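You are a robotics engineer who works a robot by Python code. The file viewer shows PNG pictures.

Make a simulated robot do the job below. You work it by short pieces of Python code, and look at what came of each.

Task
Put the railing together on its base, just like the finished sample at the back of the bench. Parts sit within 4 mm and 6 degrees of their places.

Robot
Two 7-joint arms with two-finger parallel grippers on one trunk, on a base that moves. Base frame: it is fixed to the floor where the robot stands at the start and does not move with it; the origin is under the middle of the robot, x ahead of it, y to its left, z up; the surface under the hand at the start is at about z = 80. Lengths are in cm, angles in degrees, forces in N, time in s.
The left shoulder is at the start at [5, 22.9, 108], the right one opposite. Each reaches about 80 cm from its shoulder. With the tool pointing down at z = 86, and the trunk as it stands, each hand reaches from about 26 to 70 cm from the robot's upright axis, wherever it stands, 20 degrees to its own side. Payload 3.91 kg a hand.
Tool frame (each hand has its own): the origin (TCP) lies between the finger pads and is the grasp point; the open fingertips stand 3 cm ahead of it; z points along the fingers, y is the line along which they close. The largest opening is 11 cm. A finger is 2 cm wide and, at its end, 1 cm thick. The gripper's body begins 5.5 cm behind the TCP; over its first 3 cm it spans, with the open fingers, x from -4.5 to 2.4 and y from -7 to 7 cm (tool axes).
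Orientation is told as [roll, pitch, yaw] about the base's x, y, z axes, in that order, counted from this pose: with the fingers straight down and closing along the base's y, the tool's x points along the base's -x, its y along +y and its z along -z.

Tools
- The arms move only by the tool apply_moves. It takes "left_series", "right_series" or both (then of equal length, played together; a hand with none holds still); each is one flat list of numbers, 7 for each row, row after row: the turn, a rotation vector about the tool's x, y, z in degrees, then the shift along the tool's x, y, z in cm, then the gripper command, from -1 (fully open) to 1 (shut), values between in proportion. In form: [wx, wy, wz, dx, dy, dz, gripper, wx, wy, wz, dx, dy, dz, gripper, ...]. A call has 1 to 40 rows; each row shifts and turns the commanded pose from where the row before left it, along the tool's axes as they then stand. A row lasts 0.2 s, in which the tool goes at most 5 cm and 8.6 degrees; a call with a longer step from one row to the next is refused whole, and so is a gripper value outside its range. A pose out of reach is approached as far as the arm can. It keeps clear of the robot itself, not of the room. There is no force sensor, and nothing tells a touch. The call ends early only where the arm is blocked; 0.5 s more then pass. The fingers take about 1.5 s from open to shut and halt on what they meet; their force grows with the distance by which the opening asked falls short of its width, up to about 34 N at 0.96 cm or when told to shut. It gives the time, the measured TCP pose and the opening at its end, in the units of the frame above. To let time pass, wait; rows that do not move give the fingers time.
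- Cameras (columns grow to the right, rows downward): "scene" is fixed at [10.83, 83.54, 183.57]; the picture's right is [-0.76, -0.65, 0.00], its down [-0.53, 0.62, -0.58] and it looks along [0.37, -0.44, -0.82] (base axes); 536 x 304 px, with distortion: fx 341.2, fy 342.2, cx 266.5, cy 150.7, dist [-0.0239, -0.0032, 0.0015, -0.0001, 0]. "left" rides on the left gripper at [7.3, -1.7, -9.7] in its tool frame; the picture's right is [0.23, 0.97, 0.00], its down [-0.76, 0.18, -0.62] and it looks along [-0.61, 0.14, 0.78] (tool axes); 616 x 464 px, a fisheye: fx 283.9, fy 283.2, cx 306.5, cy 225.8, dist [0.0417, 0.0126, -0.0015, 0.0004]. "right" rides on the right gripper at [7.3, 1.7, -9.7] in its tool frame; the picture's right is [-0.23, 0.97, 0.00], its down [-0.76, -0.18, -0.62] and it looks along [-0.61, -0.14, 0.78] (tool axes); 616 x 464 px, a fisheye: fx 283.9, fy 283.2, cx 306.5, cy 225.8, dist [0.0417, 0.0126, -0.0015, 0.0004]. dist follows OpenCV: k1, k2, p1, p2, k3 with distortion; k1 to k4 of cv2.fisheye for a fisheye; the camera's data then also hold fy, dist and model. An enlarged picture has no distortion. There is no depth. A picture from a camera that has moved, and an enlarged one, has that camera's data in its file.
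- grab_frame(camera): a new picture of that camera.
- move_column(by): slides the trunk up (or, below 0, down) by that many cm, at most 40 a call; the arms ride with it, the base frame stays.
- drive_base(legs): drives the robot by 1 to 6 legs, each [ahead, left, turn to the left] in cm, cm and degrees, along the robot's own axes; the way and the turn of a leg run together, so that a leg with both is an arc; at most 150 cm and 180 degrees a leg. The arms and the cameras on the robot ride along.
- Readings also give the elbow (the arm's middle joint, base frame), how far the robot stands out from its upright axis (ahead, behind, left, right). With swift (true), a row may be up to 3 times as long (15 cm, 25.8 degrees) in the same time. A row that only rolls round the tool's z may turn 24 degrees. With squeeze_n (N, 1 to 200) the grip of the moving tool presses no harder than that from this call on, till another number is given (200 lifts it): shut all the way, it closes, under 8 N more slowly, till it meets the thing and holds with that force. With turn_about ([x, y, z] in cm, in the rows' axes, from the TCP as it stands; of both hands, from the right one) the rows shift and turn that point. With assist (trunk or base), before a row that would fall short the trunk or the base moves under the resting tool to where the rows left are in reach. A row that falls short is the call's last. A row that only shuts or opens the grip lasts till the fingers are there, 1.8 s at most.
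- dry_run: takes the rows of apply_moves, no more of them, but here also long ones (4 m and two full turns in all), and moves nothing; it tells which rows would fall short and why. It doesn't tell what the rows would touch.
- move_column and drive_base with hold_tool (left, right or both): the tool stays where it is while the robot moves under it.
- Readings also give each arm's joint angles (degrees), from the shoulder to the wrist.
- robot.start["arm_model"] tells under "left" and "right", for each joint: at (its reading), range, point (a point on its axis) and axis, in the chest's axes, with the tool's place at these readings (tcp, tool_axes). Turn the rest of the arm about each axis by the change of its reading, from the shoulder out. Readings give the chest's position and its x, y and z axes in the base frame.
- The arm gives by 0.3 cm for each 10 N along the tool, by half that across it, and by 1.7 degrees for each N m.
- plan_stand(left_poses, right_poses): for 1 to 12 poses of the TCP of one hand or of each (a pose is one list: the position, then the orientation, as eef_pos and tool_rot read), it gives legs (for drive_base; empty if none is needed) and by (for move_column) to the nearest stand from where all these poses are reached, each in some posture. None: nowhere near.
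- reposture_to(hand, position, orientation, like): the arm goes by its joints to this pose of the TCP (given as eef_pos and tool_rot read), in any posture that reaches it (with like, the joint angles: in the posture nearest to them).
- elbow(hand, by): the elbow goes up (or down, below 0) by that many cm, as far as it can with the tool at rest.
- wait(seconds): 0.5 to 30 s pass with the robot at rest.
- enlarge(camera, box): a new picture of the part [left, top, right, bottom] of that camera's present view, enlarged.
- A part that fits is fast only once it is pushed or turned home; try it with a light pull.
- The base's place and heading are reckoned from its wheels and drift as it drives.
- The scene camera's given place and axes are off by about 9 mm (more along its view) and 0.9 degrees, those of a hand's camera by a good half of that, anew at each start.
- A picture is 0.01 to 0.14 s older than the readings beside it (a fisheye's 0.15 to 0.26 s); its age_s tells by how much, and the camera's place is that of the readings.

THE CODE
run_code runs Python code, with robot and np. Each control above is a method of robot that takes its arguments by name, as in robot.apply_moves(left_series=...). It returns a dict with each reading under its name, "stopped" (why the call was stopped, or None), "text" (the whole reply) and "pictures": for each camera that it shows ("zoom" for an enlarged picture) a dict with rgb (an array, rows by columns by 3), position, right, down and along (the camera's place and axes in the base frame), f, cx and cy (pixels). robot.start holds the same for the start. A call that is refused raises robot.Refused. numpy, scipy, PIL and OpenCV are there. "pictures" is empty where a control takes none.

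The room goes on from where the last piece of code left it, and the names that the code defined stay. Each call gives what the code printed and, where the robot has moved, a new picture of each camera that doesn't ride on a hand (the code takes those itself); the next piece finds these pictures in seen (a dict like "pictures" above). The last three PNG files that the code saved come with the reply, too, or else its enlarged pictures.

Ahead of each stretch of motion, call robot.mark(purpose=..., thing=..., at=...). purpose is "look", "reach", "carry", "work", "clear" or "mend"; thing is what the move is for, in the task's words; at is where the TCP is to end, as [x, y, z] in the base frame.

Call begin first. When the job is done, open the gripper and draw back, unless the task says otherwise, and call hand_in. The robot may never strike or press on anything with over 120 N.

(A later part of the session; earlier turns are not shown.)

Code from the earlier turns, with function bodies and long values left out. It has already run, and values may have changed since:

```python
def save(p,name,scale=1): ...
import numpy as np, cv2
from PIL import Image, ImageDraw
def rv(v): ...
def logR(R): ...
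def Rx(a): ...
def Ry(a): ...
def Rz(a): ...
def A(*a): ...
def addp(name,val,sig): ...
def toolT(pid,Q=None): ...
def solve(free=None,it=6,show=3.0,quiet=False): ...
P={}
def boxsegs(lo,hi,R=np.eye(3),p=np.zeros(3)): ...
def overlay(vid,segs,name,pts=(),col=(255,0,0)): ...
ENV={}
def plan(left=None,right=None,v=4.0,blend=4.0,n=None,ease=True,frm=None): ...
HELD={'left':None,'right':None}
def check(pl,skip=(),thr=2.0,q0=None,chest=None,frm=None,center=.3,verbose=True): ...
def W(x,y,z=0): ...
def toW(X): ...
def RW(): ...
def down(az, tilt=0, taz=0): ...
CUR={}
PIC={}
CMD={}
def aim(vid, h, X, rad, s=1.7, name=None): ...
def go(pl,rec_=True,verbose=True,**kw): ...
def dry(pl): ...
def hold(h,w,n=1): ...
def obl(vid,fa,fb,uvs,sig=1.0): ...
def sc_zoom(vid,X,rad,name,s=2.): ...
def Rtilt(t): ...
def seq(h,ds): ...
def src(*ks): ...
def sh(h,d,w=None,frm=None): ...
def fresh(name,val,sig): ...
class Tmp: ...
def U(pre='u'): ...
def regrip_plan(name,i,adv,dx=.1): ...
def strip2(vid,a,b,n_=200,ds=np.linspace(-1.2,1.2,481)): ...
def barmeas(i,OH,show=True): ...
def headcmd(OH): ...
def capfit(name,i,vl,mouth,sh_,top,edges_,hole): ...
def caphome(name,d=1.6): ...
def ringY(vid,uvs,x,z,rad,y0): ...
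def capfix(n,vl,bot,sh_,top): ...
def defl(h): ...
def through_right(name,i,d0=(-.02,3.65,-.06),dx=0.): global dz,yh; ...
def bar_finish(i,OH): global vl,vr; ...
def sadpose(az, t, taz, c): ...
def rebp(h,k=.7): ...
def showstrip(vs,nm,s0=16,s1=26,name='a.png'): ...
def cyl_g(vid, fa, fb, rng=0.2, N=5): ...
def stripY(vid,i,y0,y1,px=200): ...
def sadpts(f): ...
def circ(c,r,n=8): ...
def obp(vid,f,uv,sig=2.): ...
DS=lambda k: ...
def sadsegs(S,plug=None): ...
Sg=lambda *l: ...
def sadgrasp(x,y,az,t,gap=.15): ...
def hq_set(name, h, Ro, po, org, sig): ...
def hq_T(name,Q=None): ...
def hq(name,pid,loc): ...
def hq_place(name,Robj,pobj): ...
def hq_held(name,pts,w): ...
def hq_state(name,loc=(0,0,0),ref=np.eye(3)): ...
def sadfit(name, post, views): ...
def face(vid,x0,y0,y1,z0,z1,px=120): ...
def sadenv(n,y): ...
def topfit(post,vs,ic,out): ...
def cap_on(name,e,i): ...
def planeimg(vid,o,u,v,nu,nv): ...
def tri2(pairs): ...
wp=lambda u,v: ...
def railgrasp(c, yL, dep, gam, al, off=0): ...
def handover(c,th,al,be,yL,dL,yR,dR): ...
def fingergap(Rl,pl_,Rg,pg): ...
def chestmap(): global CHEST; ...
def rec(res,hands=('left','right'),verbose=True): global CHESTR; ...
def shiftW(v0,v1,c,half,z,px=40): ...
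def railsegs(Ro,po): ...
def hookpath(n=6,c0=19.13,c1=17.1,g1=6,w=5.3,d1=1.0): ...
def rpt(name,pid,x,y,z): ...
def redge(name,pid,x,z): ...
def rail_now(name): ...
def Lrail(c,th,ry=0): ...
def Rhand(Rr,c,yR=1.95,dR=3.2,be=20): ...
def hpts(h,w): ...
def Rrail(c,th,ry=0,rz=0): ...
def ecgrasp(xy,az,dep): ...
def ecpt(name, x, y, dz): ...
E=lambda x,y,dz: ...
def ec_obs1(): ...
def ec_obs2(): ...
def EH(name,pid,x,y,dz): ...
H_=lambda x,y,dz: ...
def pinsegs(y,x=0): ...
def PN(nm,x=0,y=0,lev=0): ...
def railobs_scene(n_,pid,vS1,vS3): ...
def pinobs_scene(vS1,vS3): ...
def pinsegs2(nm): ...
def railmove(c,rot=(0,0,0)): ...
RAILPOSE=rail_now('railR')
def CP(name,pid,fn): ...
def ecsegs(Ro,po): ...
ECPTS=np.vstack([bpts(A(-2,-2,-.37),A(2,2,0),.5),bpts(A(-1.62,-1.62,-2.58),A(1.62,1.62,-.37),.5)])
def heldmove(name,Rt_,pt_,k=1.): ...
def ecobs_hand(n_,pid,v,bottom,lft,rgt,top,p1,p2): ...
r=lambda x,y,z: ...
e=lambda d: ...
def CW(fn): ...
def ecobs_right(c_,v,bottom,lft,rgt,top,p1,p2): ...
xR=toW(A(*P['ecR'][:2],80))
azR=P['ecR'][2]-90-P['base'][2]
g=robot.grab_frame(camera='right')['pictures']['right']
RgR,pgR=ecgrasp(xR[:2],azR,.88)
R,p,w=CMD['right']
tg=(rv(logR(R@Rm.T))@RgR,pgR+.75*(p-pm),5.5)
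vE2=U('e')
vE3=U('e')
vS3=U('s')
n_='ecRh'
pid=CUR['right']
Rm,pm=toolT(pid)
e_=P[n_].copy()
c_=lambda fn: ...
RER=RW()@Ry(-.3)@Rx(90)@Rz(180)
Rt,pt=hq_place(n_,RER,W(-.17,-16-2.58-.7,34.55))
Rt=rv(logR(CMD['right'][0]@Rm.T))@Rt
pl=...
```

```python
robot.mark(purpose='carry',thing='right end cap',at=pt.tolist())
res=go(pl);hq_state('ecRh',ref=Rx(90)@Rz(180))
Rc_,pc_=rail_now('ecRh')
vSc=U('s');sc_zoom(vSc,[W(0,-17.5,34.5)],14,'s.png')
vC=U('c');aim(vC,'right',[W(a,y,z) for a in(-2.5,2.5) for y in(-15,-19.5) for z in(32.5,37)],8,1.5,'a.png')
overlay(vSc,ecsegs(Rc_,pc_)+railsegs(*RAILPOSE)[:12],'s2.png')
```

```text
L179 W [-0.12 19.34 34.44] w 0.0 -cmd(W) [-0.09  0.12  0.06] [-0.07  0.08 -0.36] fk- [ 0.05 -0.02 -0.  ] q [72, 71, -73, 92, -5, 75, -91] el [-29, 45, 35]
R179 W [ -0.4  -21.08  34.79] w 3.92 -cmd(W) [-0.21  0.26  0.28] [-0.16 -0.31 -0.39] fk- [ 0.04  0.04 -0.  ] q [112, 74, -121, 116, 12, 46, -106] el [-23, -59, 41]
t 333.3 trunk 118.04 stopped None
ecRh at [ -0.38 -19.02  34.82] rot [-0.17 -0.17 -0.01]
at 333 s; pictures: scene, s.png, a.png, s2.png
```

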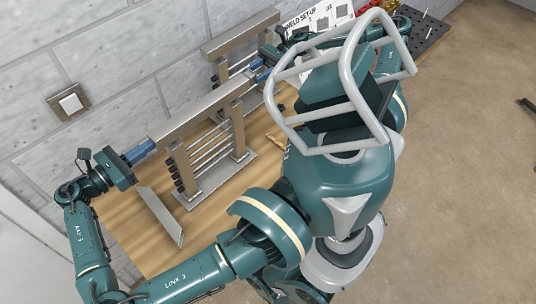

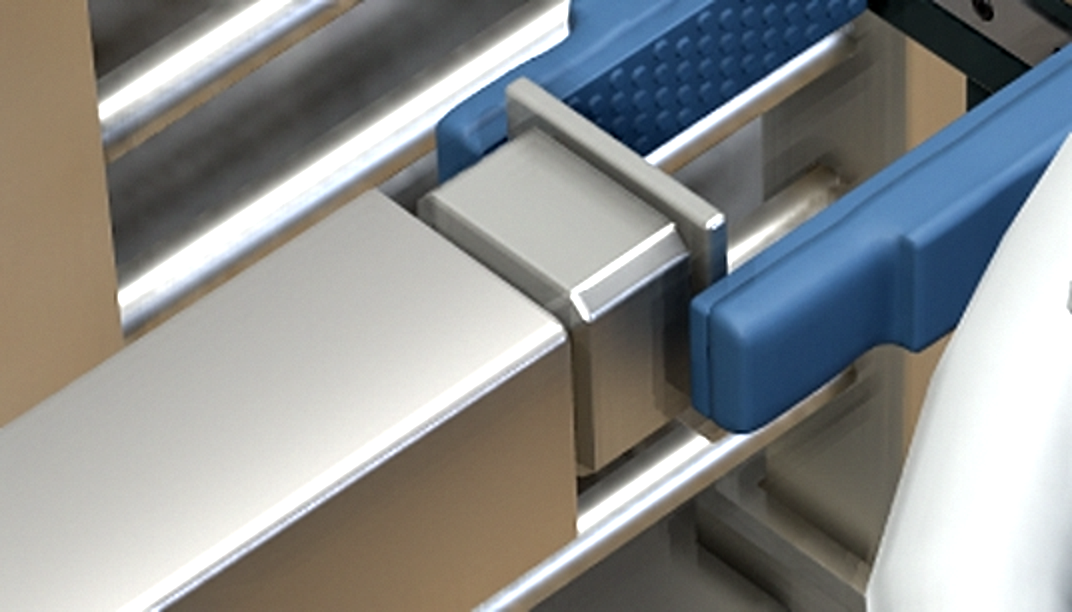

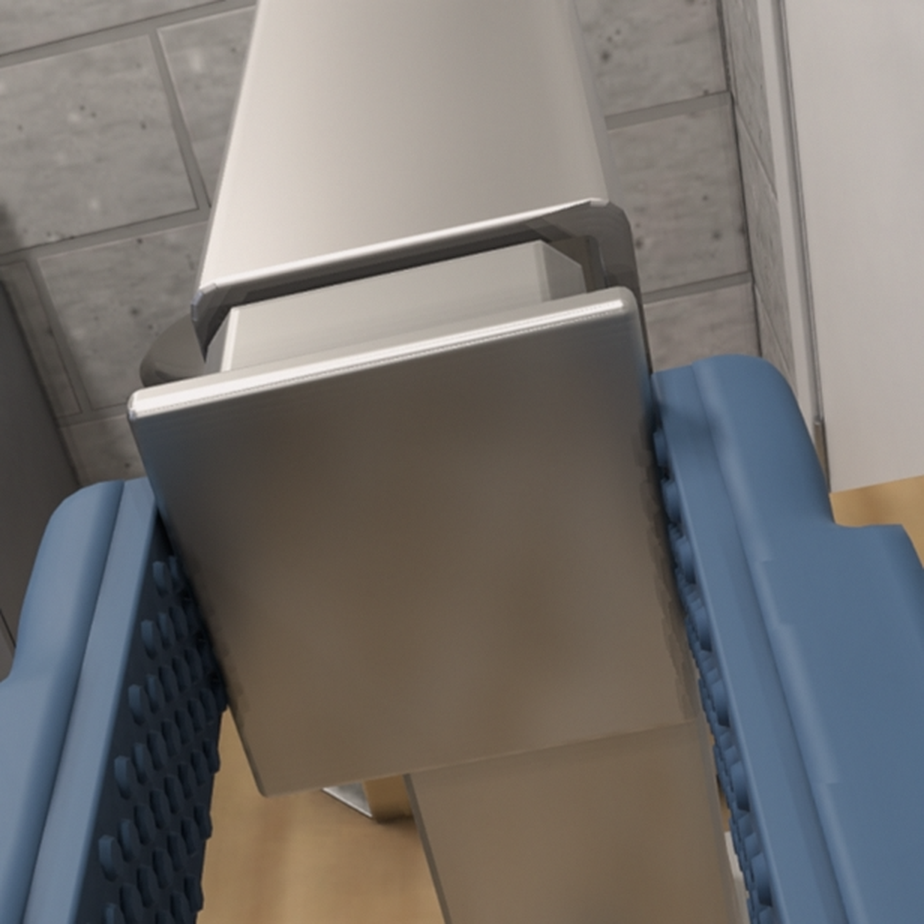

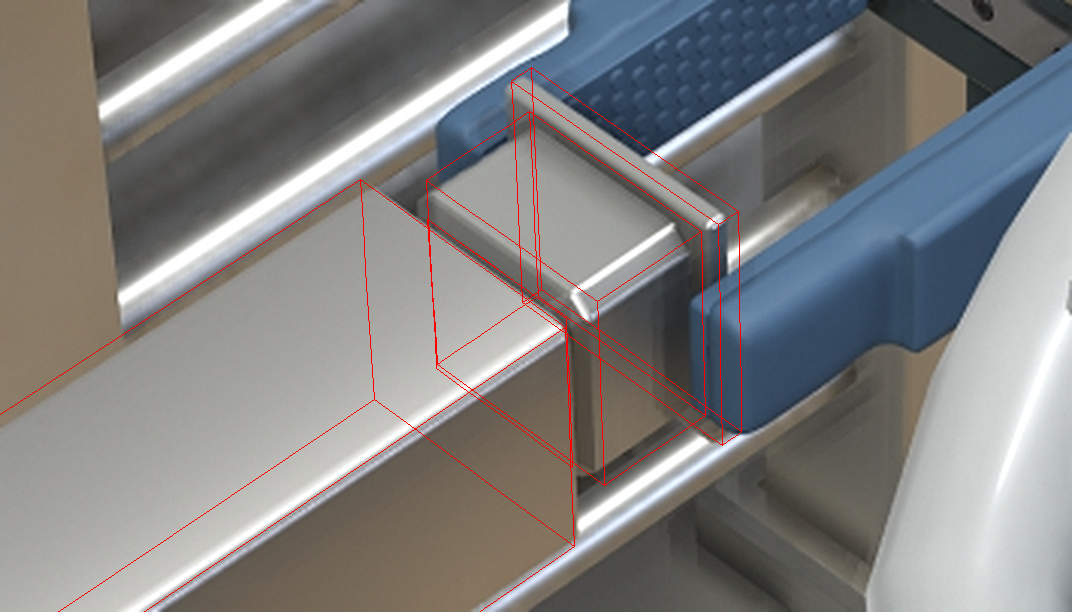

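```python
addp('railW',A(-.1,.02,34.54,-.12,-.3,-.15),A(.1,.1,.07,.1,.4,.2))
def rw(x,y,z): return lambda Q:W(*(Q['railW'][:3]+rv(Q['railW'][3:])@A(x,y,z)))
n_='ecRh';pid=CUR['right'];c_=lambda fn:CP(n_,pid,fn);r=rw
fresh(n_,P[n_].copy(),A(.1,.03,.15,.4,.3,.4));fresh('pose_'+pid,np.zeros(6),A(.1,.1,.1,.3,.15,.15))
with Tmp():
    ecobs_right(c_,vC,[(272,797),(690,722)],[(130,420),(259,788)],[(640,305),(705,695)],[(142,390),(616,286)],(233,308),(540,240))
    obl(vC,r(2,-15.93,2),r(-2,-15.93,2),[(217,283),(588,199)],1.5);obl(vC,r(1.68,-15.97,2),r(1.68,-15.97,-2),[(598,240),(606,284)],1.5)
    obl(vC,r(-1.93,16,1.89),r(-1.93,-16,1.89),[(258,5),(200,283)],1.5);obl(vC,r(2,16,1.75),r(2,-16,1.75),[(578,5),(613,195)],3.)
    e=1.91
    obl(vSc,r(-e,16,-e),r(-e,-16,-e),[(574,539),(476,607)],2.);obl(vSc,r(e,16,e),r(e,-16,e),[(125,345),(370,189)],2.)
    obl(vSc,r(2,-15.98,1.98),r(-2,-15.98,1.98),[(382,193),(558,319)],2.);obl(vSc,r(-1.98,-15.98,2),r(-1.98,-15.98,-2),[(569,347),(577,528)],2.)
    obl(vSc,c_(lambda h,t,hp,c,L,ht,hf:(1,-hp,-c)),c_(lambda h,t,hp,c,L,ht,hf:(-1,-hp,-c)),[(438,193),(569,289)],2.)
    obl(vSc,c_(lambda h,t,hp,c,L,ht,hf:(hp,1,-c)),c_(lambda h,t,hp,c,L,ht,hf:(hp,-1,-c)),[(592,326),(595,466)],2.)
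    for (fx,fy),pts in (((lambda hp,hf:-hf,lambda hp,hf:-hp),[(440,187),(528,128)]),((lambda hp,hf:hf,lambda hp,hf:-hp),[(574,290),(669,224)]),((lambda hp,hf:hp,lambda hp,hf:-hf),[(595,320),(686,256)]),((lambda hp,hf:hp,lambda hp,hf:hf),[(598,468),(667,424)])):
        obl(vSc,c_(lambda h,t,hp,c,L,ht,hf,fx=fx,fy=fy:(fx(hp,hf),fy(hp,hf),0)),c_(lambda h,t,hp,c,L,ht,hf,fx=fx,fy=fy:(fx(hp,hf),fy(hp,hf),-2)),pts,2.)
    obl(vSc,c_(lambda h,t,*_:(h,-h+.03,-.03)),c_(lambda h,t,*_:(-h,-h+.03,-.03)),[(528,78),(720,211)],2.)
    solve(free=[n_,'railW','pose_'+pid],quiet=False)
print(np.round(P[n_],2),np.round(P['pose_'+pid],2),np.round(P['railW'],2));rf=Rx(90)@Rz(180)
hq_state(n_,ref=rf);hq_state(n_,(0,0,-2.58),ref=rf);print('mouth',np.round(toW(rw(0,-16,0)(P)),2))
Rc_,pc_=rail_now('ecRh');Rn,pn=RW()@rv(P['railW'][3:]),W(*P['railW'][:3])
overlay(vC,ecsegs(Rc_,pc_)[12:24]+railsegs(Rn,pn)[:12]+boxsegs(A(-1.68,-16,-1.68),A(1.68,-15.99,1.68),Rn,pn),'a.png')
```

```text
rms 0.68 n 1151 [('z5', 'capR2', 3.6), ('b4', 'capR1', 3.8), ('k2', 'tip', -3.1)]
[ 0.03  0.03  2.06  0.21 -0.03  0.42] [ 0.03  0.12  0.04  0.04 -0.   -0.01] [-0.14 -0.09 34.52 -0.1  -0.34 -0.2 ]
ecRh at [ -0.34 -18.9   34.86] rot [-0.19 -0.14  0.09]
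ecRh at [ -0.35 -16.32  34.85] rot [-0.19 -0.14  0.09]
mouth [ -0.19 -16.09  34.54]
at 333 s; pictures: a.png
```

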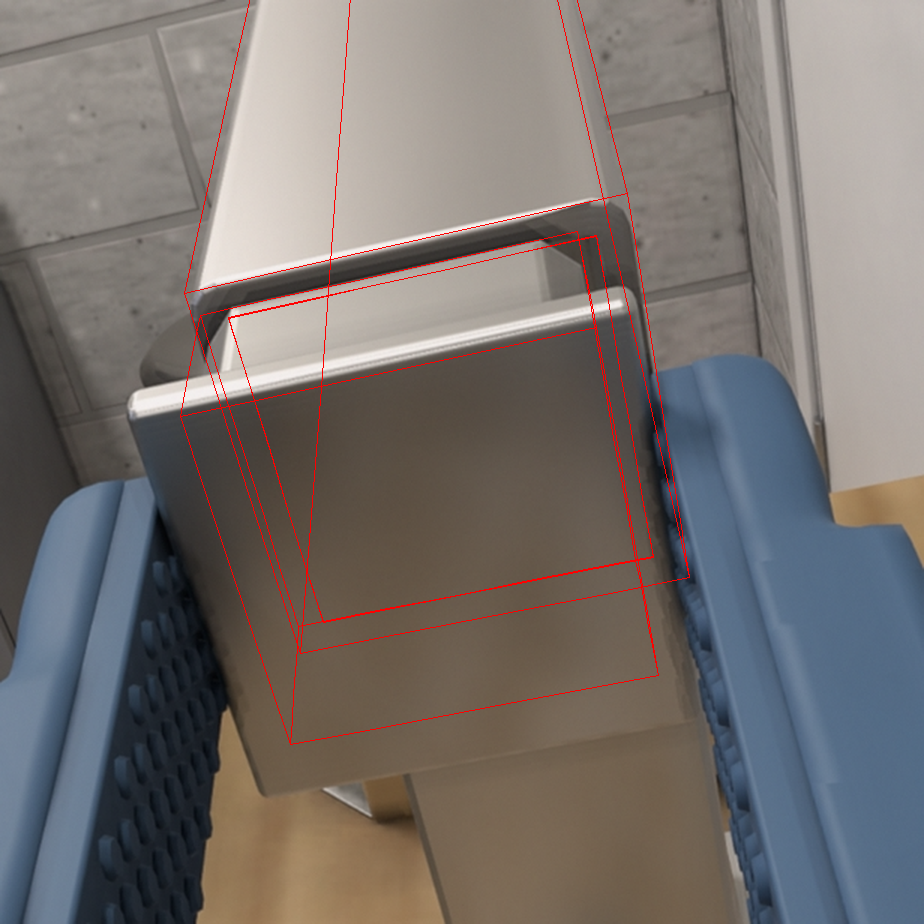

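```python
robot.mark(purpose='work',thing='right end cap',at=(CMD['right'][1]+RW()@A(.1,2.1,-.2)).tolist())
res=go(seq('right',[(.07,.1,-.19),(.07,.3,-.19),(.07,.5,-.19)]));hq_state('ecRh',(0,0,-2.58),ref=rf)
vSc=U('s');sc_zoom(vSc,[W(0,-17.5,34.5)],14,'s.png')
Rc_,pc_=rail_now('ecRh');overlay(vSc,ecsegs(Rc_,pc_)[12:24]+railsegs(Rn,pn)[:12],'s2.png')
```

```text
L180 W [-0.12 19.35 34.45] w 0.0 -cmd(W) [-0.09  0.12  0.07] [-0.08  0.09 -0.36] fk- [ 0.05 -0.03  0.04] q [72, 71, -73, 92, -5, 75, -91] el [-29, 45, 35]
R180 W [ -0.29 -20.64  34.62] w 3.92 -cmd(W) [-0.17  0.21  0.29] [-0.19 -0.31 -0.29] fk- [ 0.   -0.01 -0.06] q [111, 74, -121, 116, 13, 46, -107] el [-23, -59, 40]
t 334.2 trunk 118.09 stopped None
ecRh at [ -0.27 -16.    34.63] rot [-0.27 -0.15  0.2 ]
at 334 s; pictures: scene, s.png, s2.png
```

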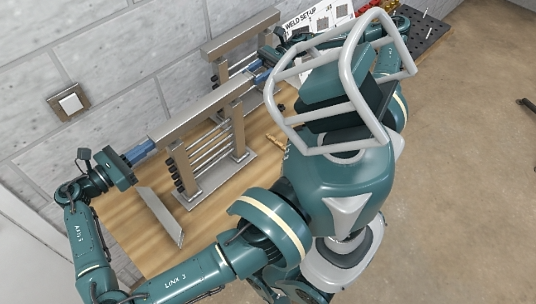

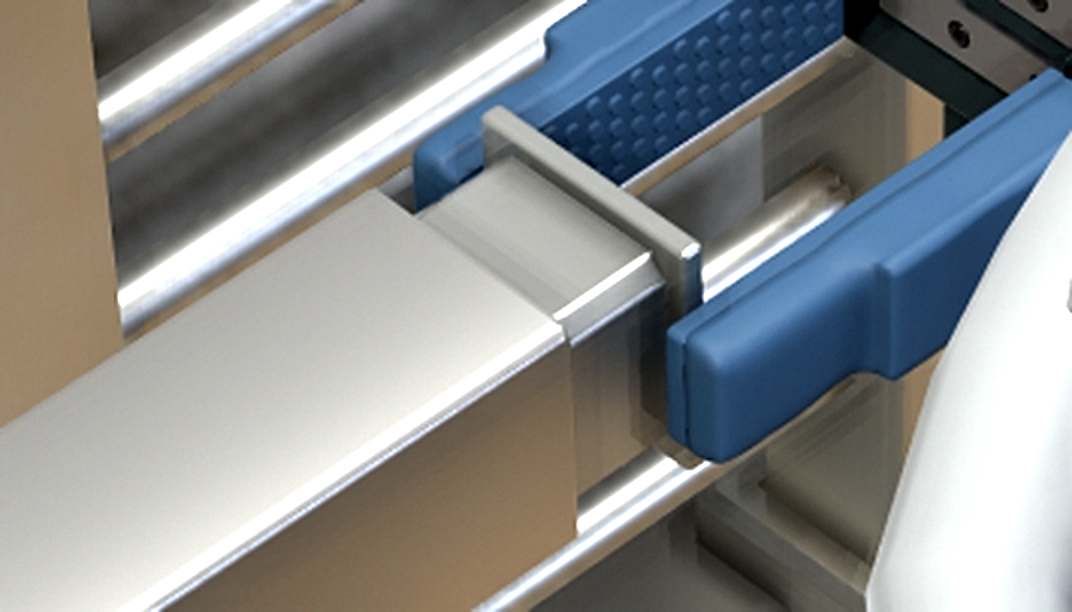

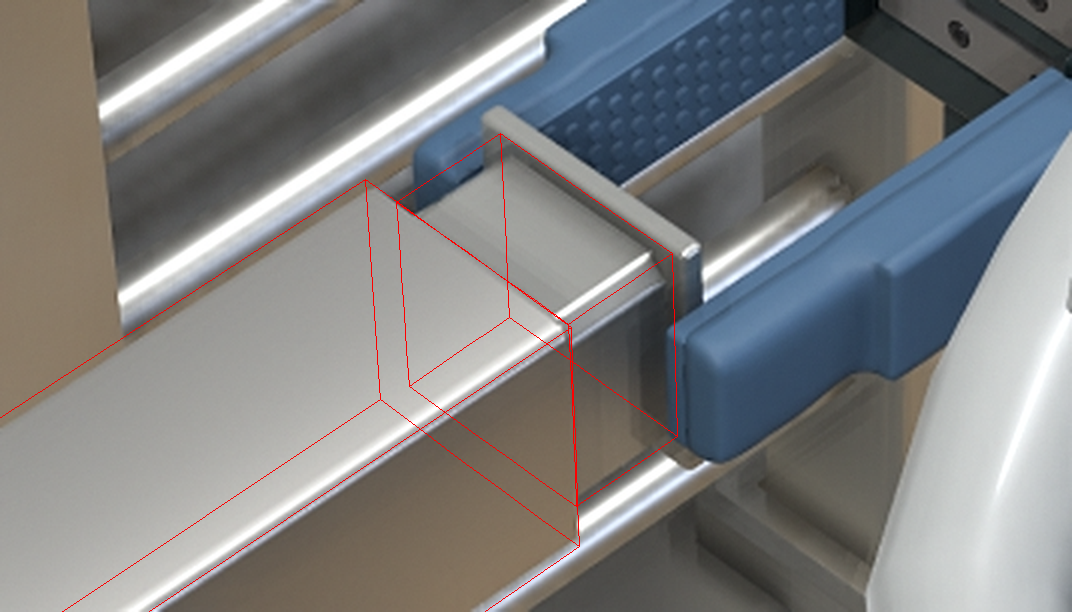

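```python
res=go(seq('right',[(.05,.05,-.13),(.05,.35,-.13),(.05,.75,-.13)]));hq_state('ecRh',ref=rf)
vSc=U('s');sc_zoom(vSc,[W(0,-17.5,34.5)],14,'s.png')
```

```text
L181 W [-0.14 19.37 34.46] w 0.0 -cmd(W) [-0.11  0.15  0.08] [-0.08  0.08 -0.36] fk- [ 0.07 -0.05 -0.  ] q [72, 71, -73, 92, -5, 75, -91] el [-29, 45, 35]
R181 W [ -0.31 -19.81  34.48] w 3.92 -cmd(W) [-0.24  0.29  0.28] [ 0.05 -0.34 -0.37] fk- [ 0.08 -0.01 -0.01] q [110, 72, -120, 116, 14, 45, -108] el [-22, -59, 41]
t 335.1 trunk 118.05 stopped None
ecRh at [ -0.28 -17.75  34.51] rot [-0.03 -0.17  0.12]
at 335 s; pictures: scene, s.png
```

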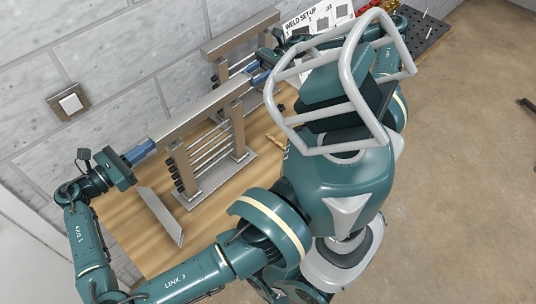

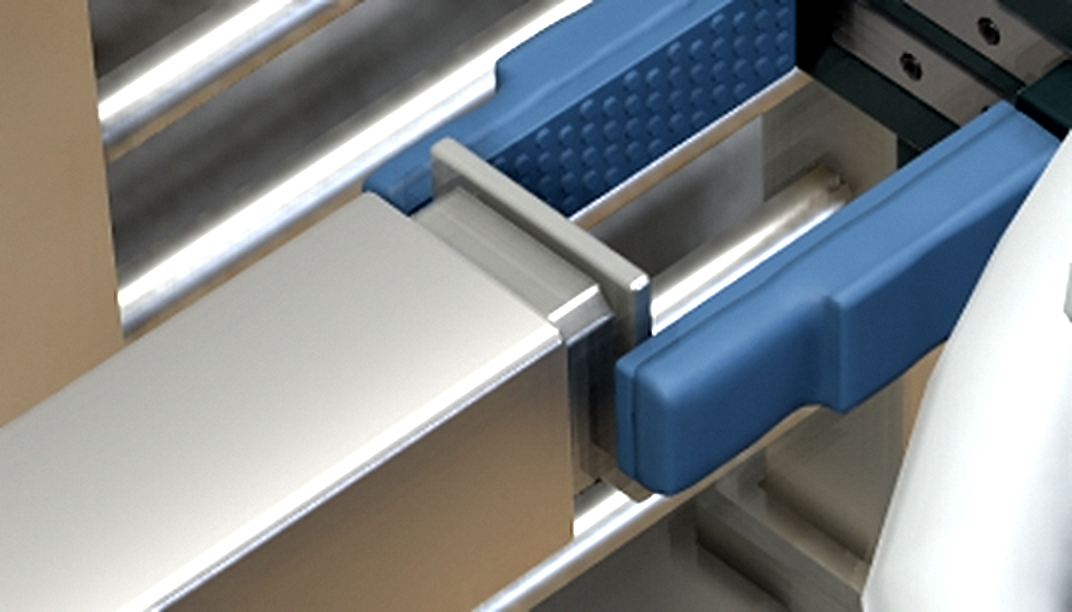

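```python
R,p,w=CMD['right'];e=lambda d:p+RW()@A(*d)
res=go({'right':[(R,e((0,.25,0)),0.),(R,e((0,.48,0)),0.),(R,e((0,.48,0)),4.9),(R,e((0,-.35,0)),4.9),(R,e((0,-1.0,0)),4.9)]})
HELD['right']=None
vSc=U('s');sc_zoom(vSc,[W(0,-17.5,34.5)],14,'s.png')
```

```text
L182 W [-0.14 19.34 34.45] w 0.0 -cmd(W) [-0.1   0.12  0.08] [-0.04  0.1  -0.36] fk- [ 0.07 -0.02 -0.02] q [72, 71, -73, 92, -5, 75, -91] el [-29, 45, 35]
R182 W [ -0.26 -20.71  34.33] w 4.91 -cmd(W) [-0.19  0.38  0.13] [ 0.11 -0.36 -0.26] fk- [0.04 0.02 0.02] q [110, 74, -120, 116, 13, 46, -107] el [-23, -59, 40]
t 336.7 trunk 118.03 stopped None
at 337 s; pictures: scene, s.png
```

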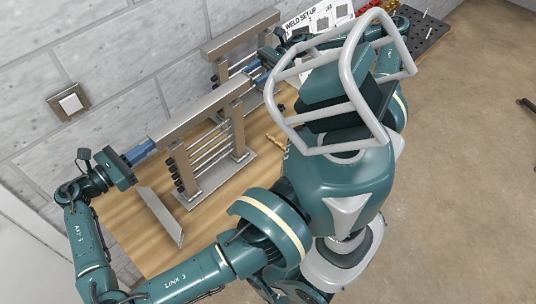

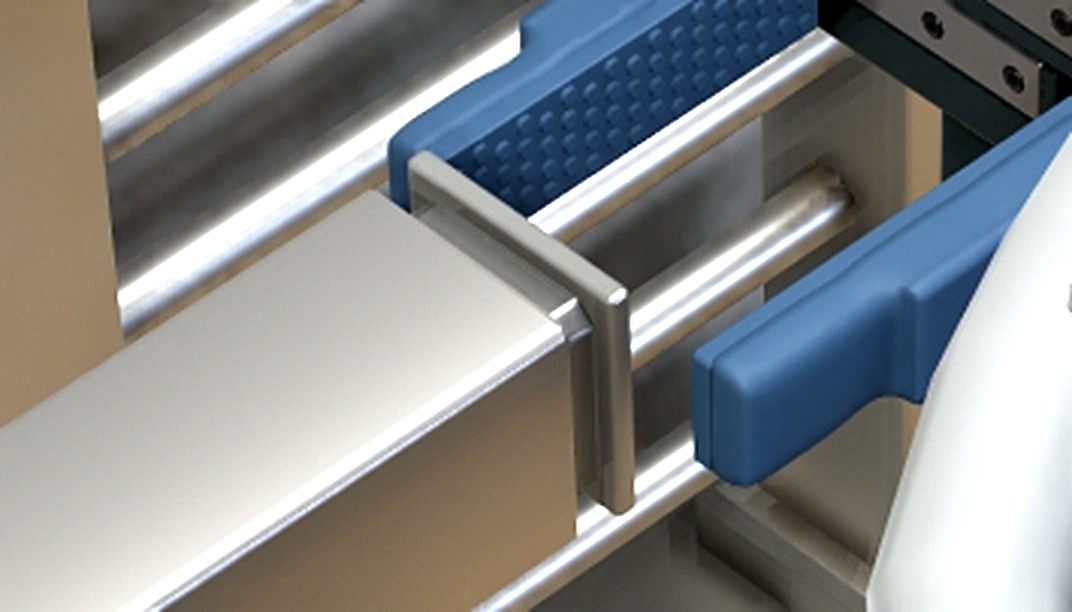

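```python
R,p,w=CMD['right'];e=lambda d:p+RW()@A(*d);RL_,pL_,_=CMD['left'];el=lambda d:pL_+RW()@A(0,d,0)
robot.mark(purpose='work',thing='both end caps',at=e((.1,1.25,.1)).tolist())
res=go({'right':[(R,p,0.)]},rec_=False)
res=go({'right':[(R,e((.08,y,.1)),0.) for y in (.5,.95,1.35,1.75,2.1)],'left':[(RL_,el(y),0.) for y in (0,0,-.1,-.5,-.82)]})
vS=U('s');sc_zoom(vS,[W(0,-17,34.5)],12,'s.png');vS=U('s');sc_zoom(vS,[W(0,17,34.5)],14,'s2.png')
```

```text
L183 W [-0.17 19.35 34.39] w 0.0 -cmd(W) [-0.14  0.95  0.02] [0.16 0.15 0.11] fk- [ 0.06 -0.02  0.06] q [72, 72, -73, 93, -6, 74, -90] el [-30, 45, 35]
R183 W [  0.06 -19.43  34.52] w 0.01 -cmd(W) [ 0.05 -0.44  0.23] [ 0.03 -0.32 -0.53] fk- [ 0.07 -0.01 -0.06] q [109, 72, -119, 116, 14, 44, -108] el [-21, -58, 41]
t 338.8 trunk 118.02 stopped None
at 339 s; pictures: scene, s.png, s2.png
```

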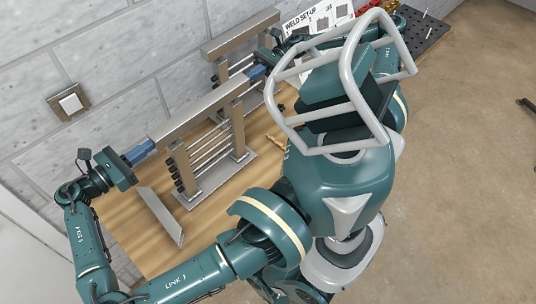

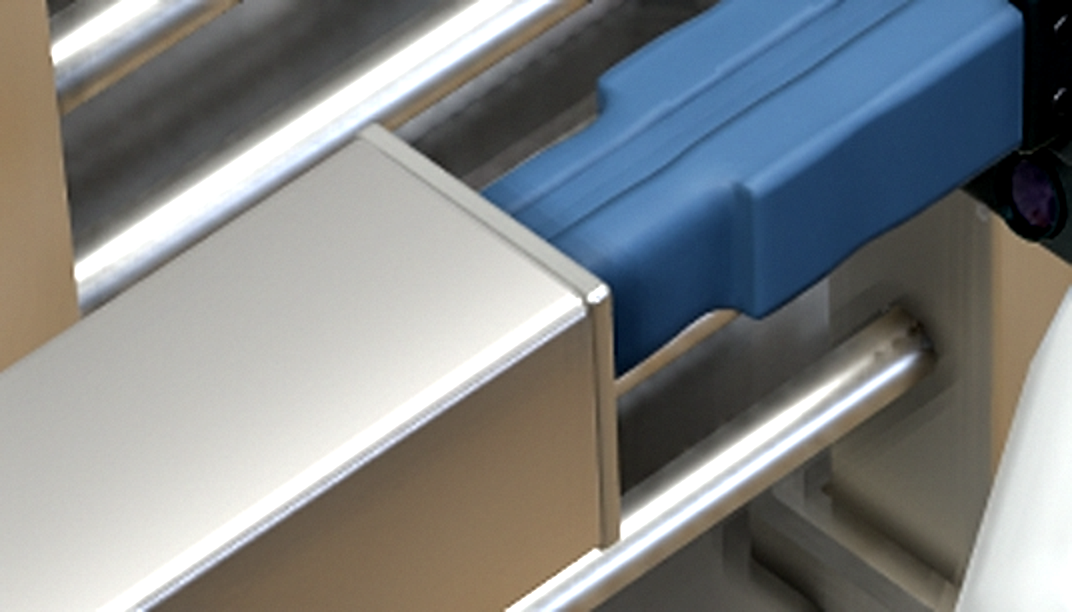

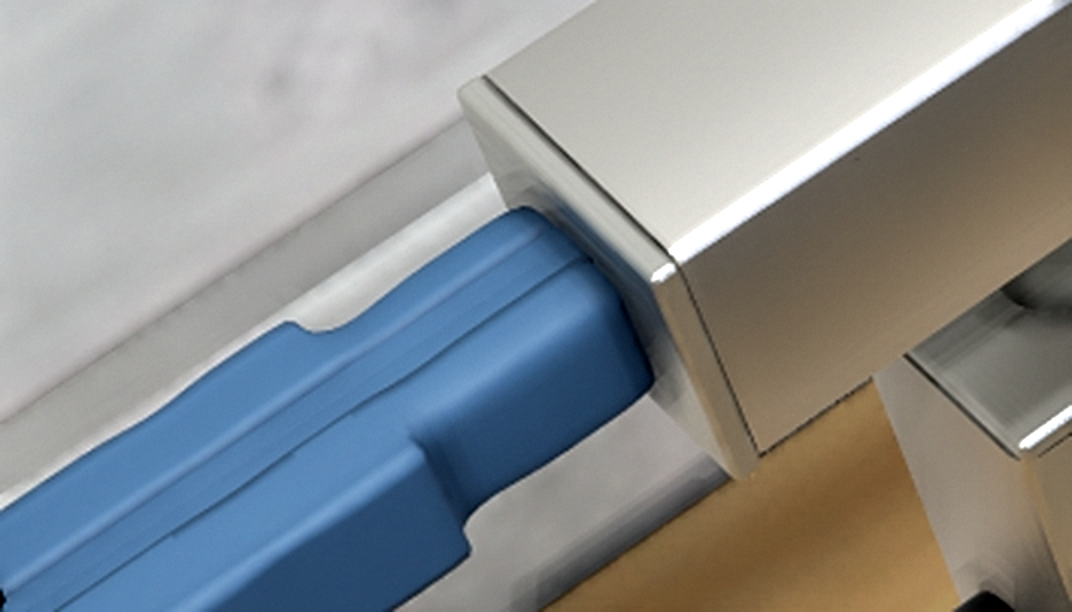

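```python
tl=(RW()@Rz(15)@Rx(-85)@down(270),W(-7,29,35),8.);tr=(RW()@Rz(-15)@Rx(85)@down(90),W(-7,-29,35),8.)
pl=plan(left=[sh('left',(0,4,0),1.0),tl],right=[sh('right',(0,-4,0),1.0),tr],v=2.5,blend=2)
check(pl,thr=3,skip=('rail',));dry(pl)
print([np.round(toW(x[1]),1).tolist()+[round(x[2],1)] for x in pl['left']])
robot.mark(purpose='clear',thing='railing',at=tr[1].tolist())
res=go(pl)
save(PIC['left'],'l.png',1.6);save(PIC['right'],'r.png',1.6)
vS=U('s');sc_zoom(vS,[W(0,17,36),W(0,17,0),W(17,-47,36),W(0,-17,0)],8,'s.png')
```

```text
rows 8 ikerr {'left': 0.0, 'right': 0.0} self 32.9 ('finger', 'finger', 0)
  near: []
  left q end [67.0, 96.0, -71.0, 101.0, -2.0, 74.0, -93.0] margin [99.0, 51.0, 74.0, 43.0, 158.0, 36.0, 79.0] elbow [27.0, 96.0, 119.0]
  right q end [98.0, 105.0, -100.0, 132.0, -10.0, 43.0, -85.0] margin [64.0, 42.0, 31.0, 12.0, 152.0, 66.0, 66.0] elbow [22.0, -11.0, 117.0]
dry: every row is in reach
[[-0.0, 19.2, 34.4, np.float64(0.2)], [-0.1, 20.8, 34.4, np.float64(0.6)], [-0.7, 22.7, 34.4, np.float64(1.4)], [-2.1, 24.3, 34.6, np.float64(3.0)], [-3.7, 25.9, 34.7, np.float64(4.7)], [-5.3, 27.4, 34.8, np.float64(6.3)], [-6.4, 28.5, 34.9, np.float64(7.4)], [-7.0, 29.0, 35.0, np.float64(8.0)]]
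L184 W [-6.89 29.22 35.21] w 7.99 -cmd(W) [0.11 0.22 0.21] [ 0.04 -0.07 -0.13] fk- [ 0.05 -0.   -0.  ] q [68, 95, -71, 100, -3, 74, -93] el [-42, 46, 39]
R184 W [ -7.21 -28.93  34.9 ] w 7.99 -cmd(W) [-0.21  0.07 -0.1 ] [-0.24 -0.32 -0.49] fk- [0.   0.04 0.  ] q [112, 107, -111, 133, -17, 43, -79] el [-38, -61, 35]
t 340.9 trunk 118.02 stopped None
at 341 s; pictures: scene, l.png, r.png, s.png
```

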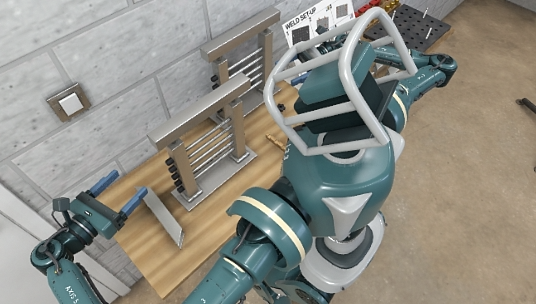

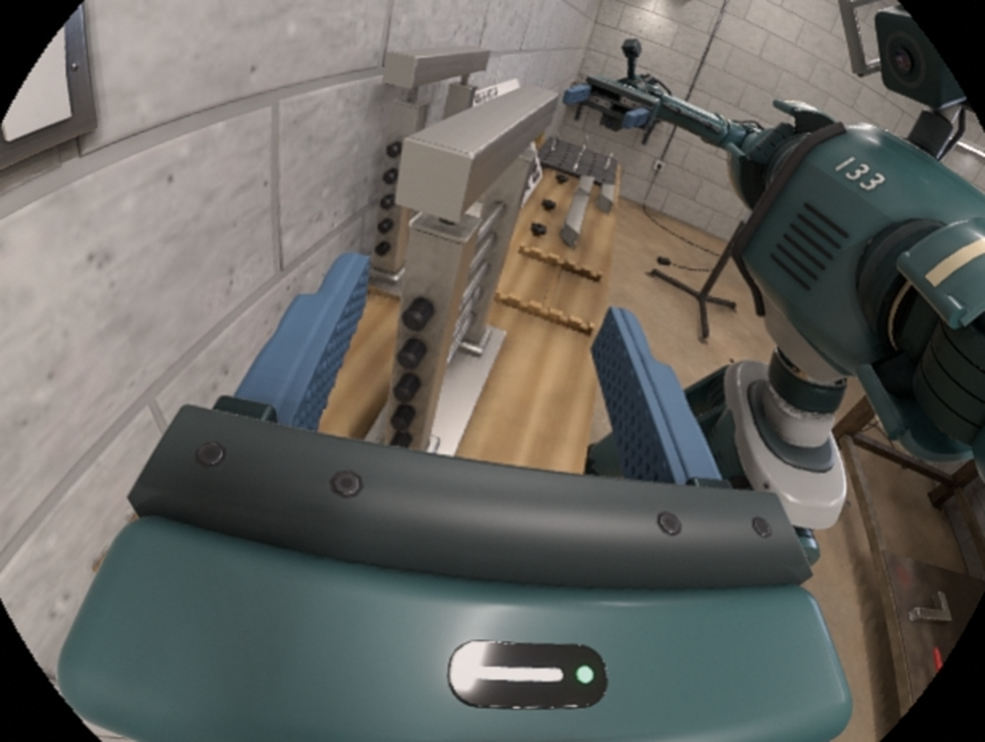

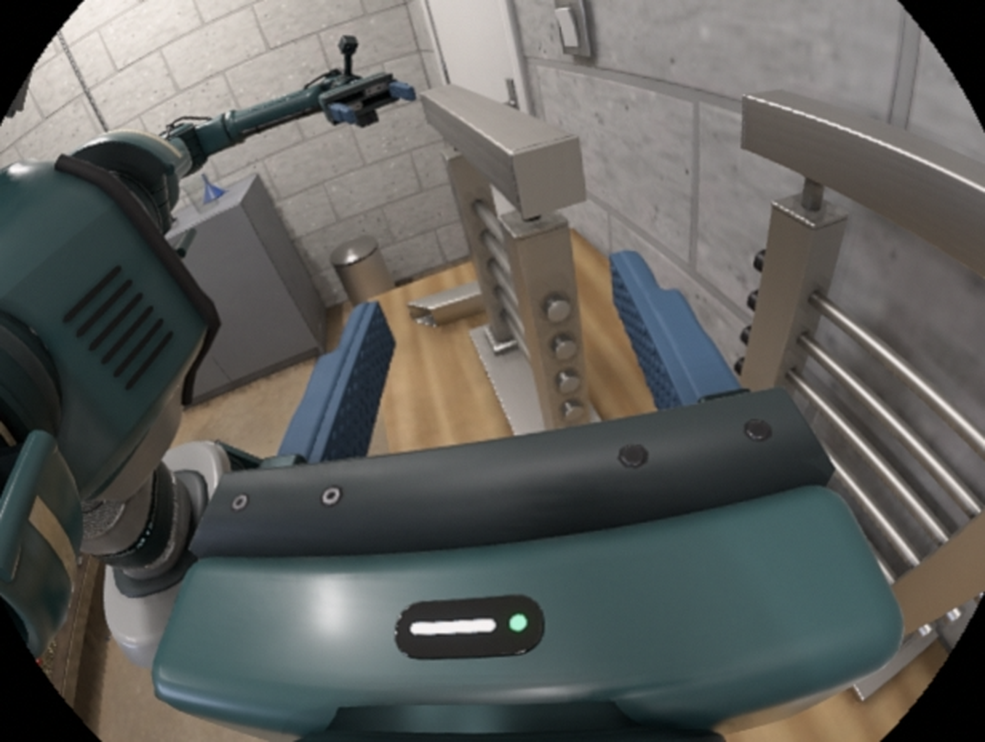

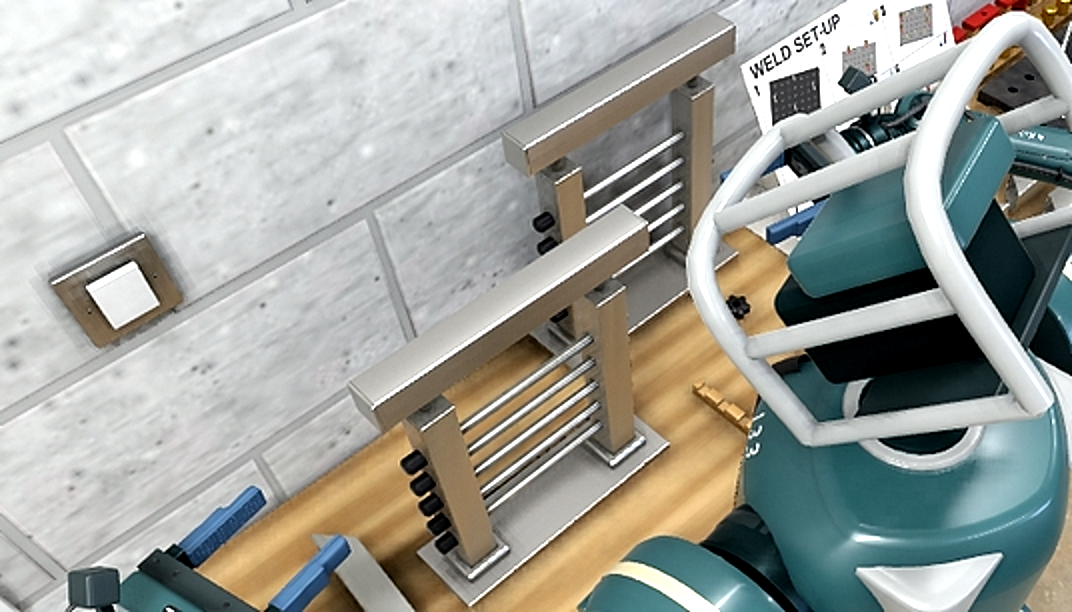

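```python
sc_zoom(U('s'),[W(0,16,36),W(0,15,1),W(0,5,1)],8,'s1.png')
aim(U('f'),'right',[W(a,-14,z) for a in(-3,3) for z in (9,37)],10,1.5,'a.png')
aim(U('f'),'left',[W(a,14,z) for a in(-3,3) for z in (9,37)]+[W(17,-18,36)],10,1.5,'b.png')
```

```text
at 341 s; pictures: s1.png, a.png, b.png
```

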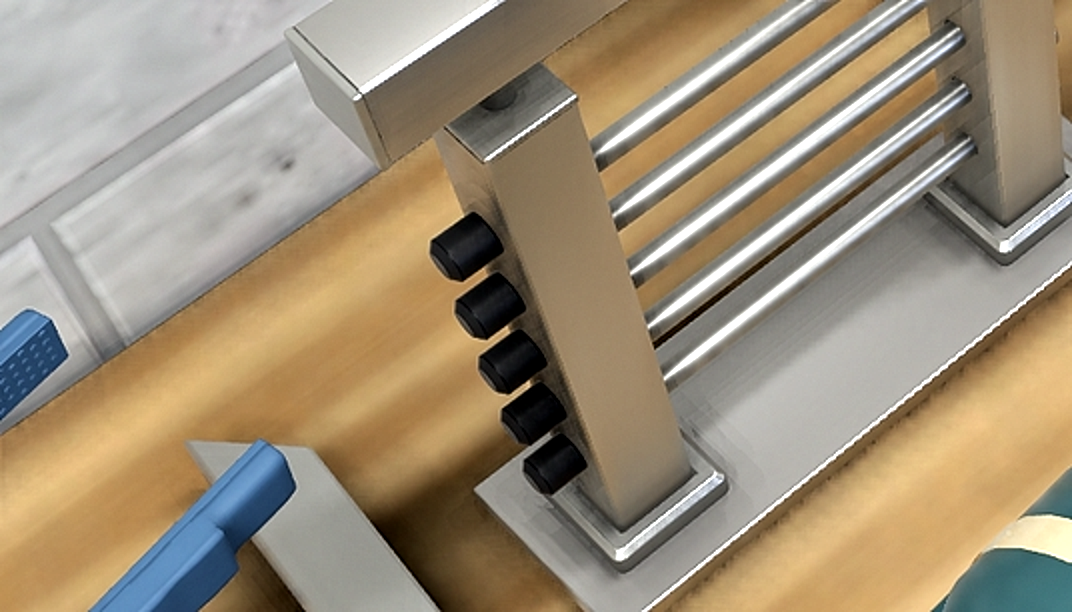

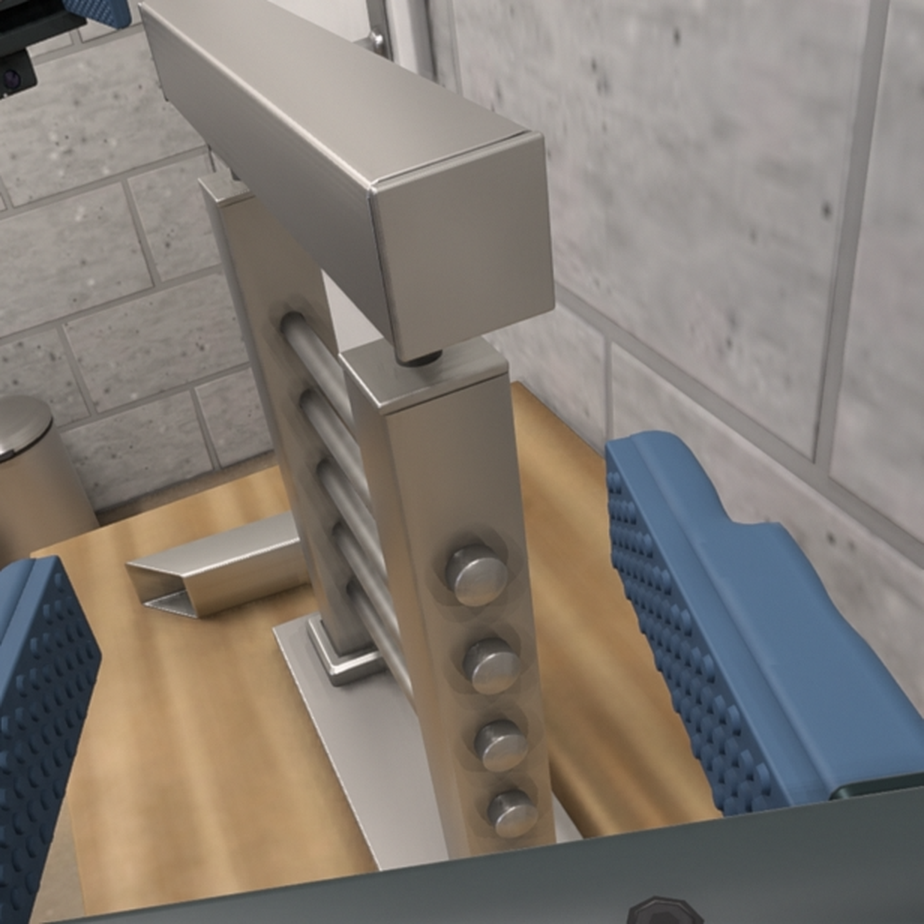

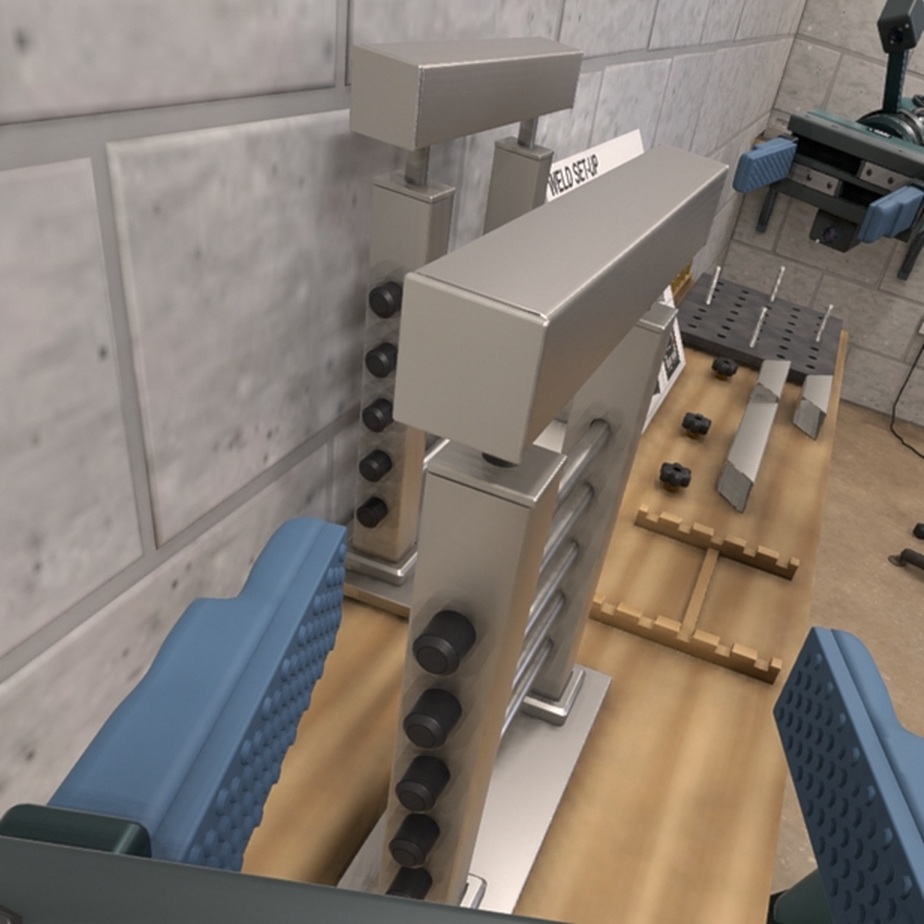

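```python
v1=U('s');sc_zoom(v1,[W(0,17,37),W(0,17,0),W(0,-17,37),W(0,-17,0)],3,'x.png')
v2=U('s');sc_zoom(v2,[W(17.1,-14,37),W(17.1,-14,0),W(17.1,-48,37),W(17.1,-48,0)],3,'x.png')
i1=face(v1,-2.1,-19,19,-1,39,px=20);i2=face(v2,15.05,-31.2-19,-31.2+19,-1,39,px=20)
im=Image.fromarray(np.hstack([i1,i2]));d=ImageDraw.Draw(im)
for z in (36.5,32.5,29.8,1.3): d.line([(0,(39-z)*20),(im.width,(39-z)*20)],fill=(255,0,0))
im.save('cmp.png')
g=robot.grab_frame(camera='scene')['pictures']['scene']
Image.fromarray(np.vstack([robot.start['pictures']['scene']['rgb'],g['rgb']])).resize((1072,1216),Image.LANCZOS).save('se.png')
aim(U('f'),'left',[W(-15,-25,0),W(8,-38,0),W(-15,-100,0),W(0,-120,5)],10,1.5,'b.png')
```

```text
at 341 s; pictures: cmp.png, se.png, b.png
```

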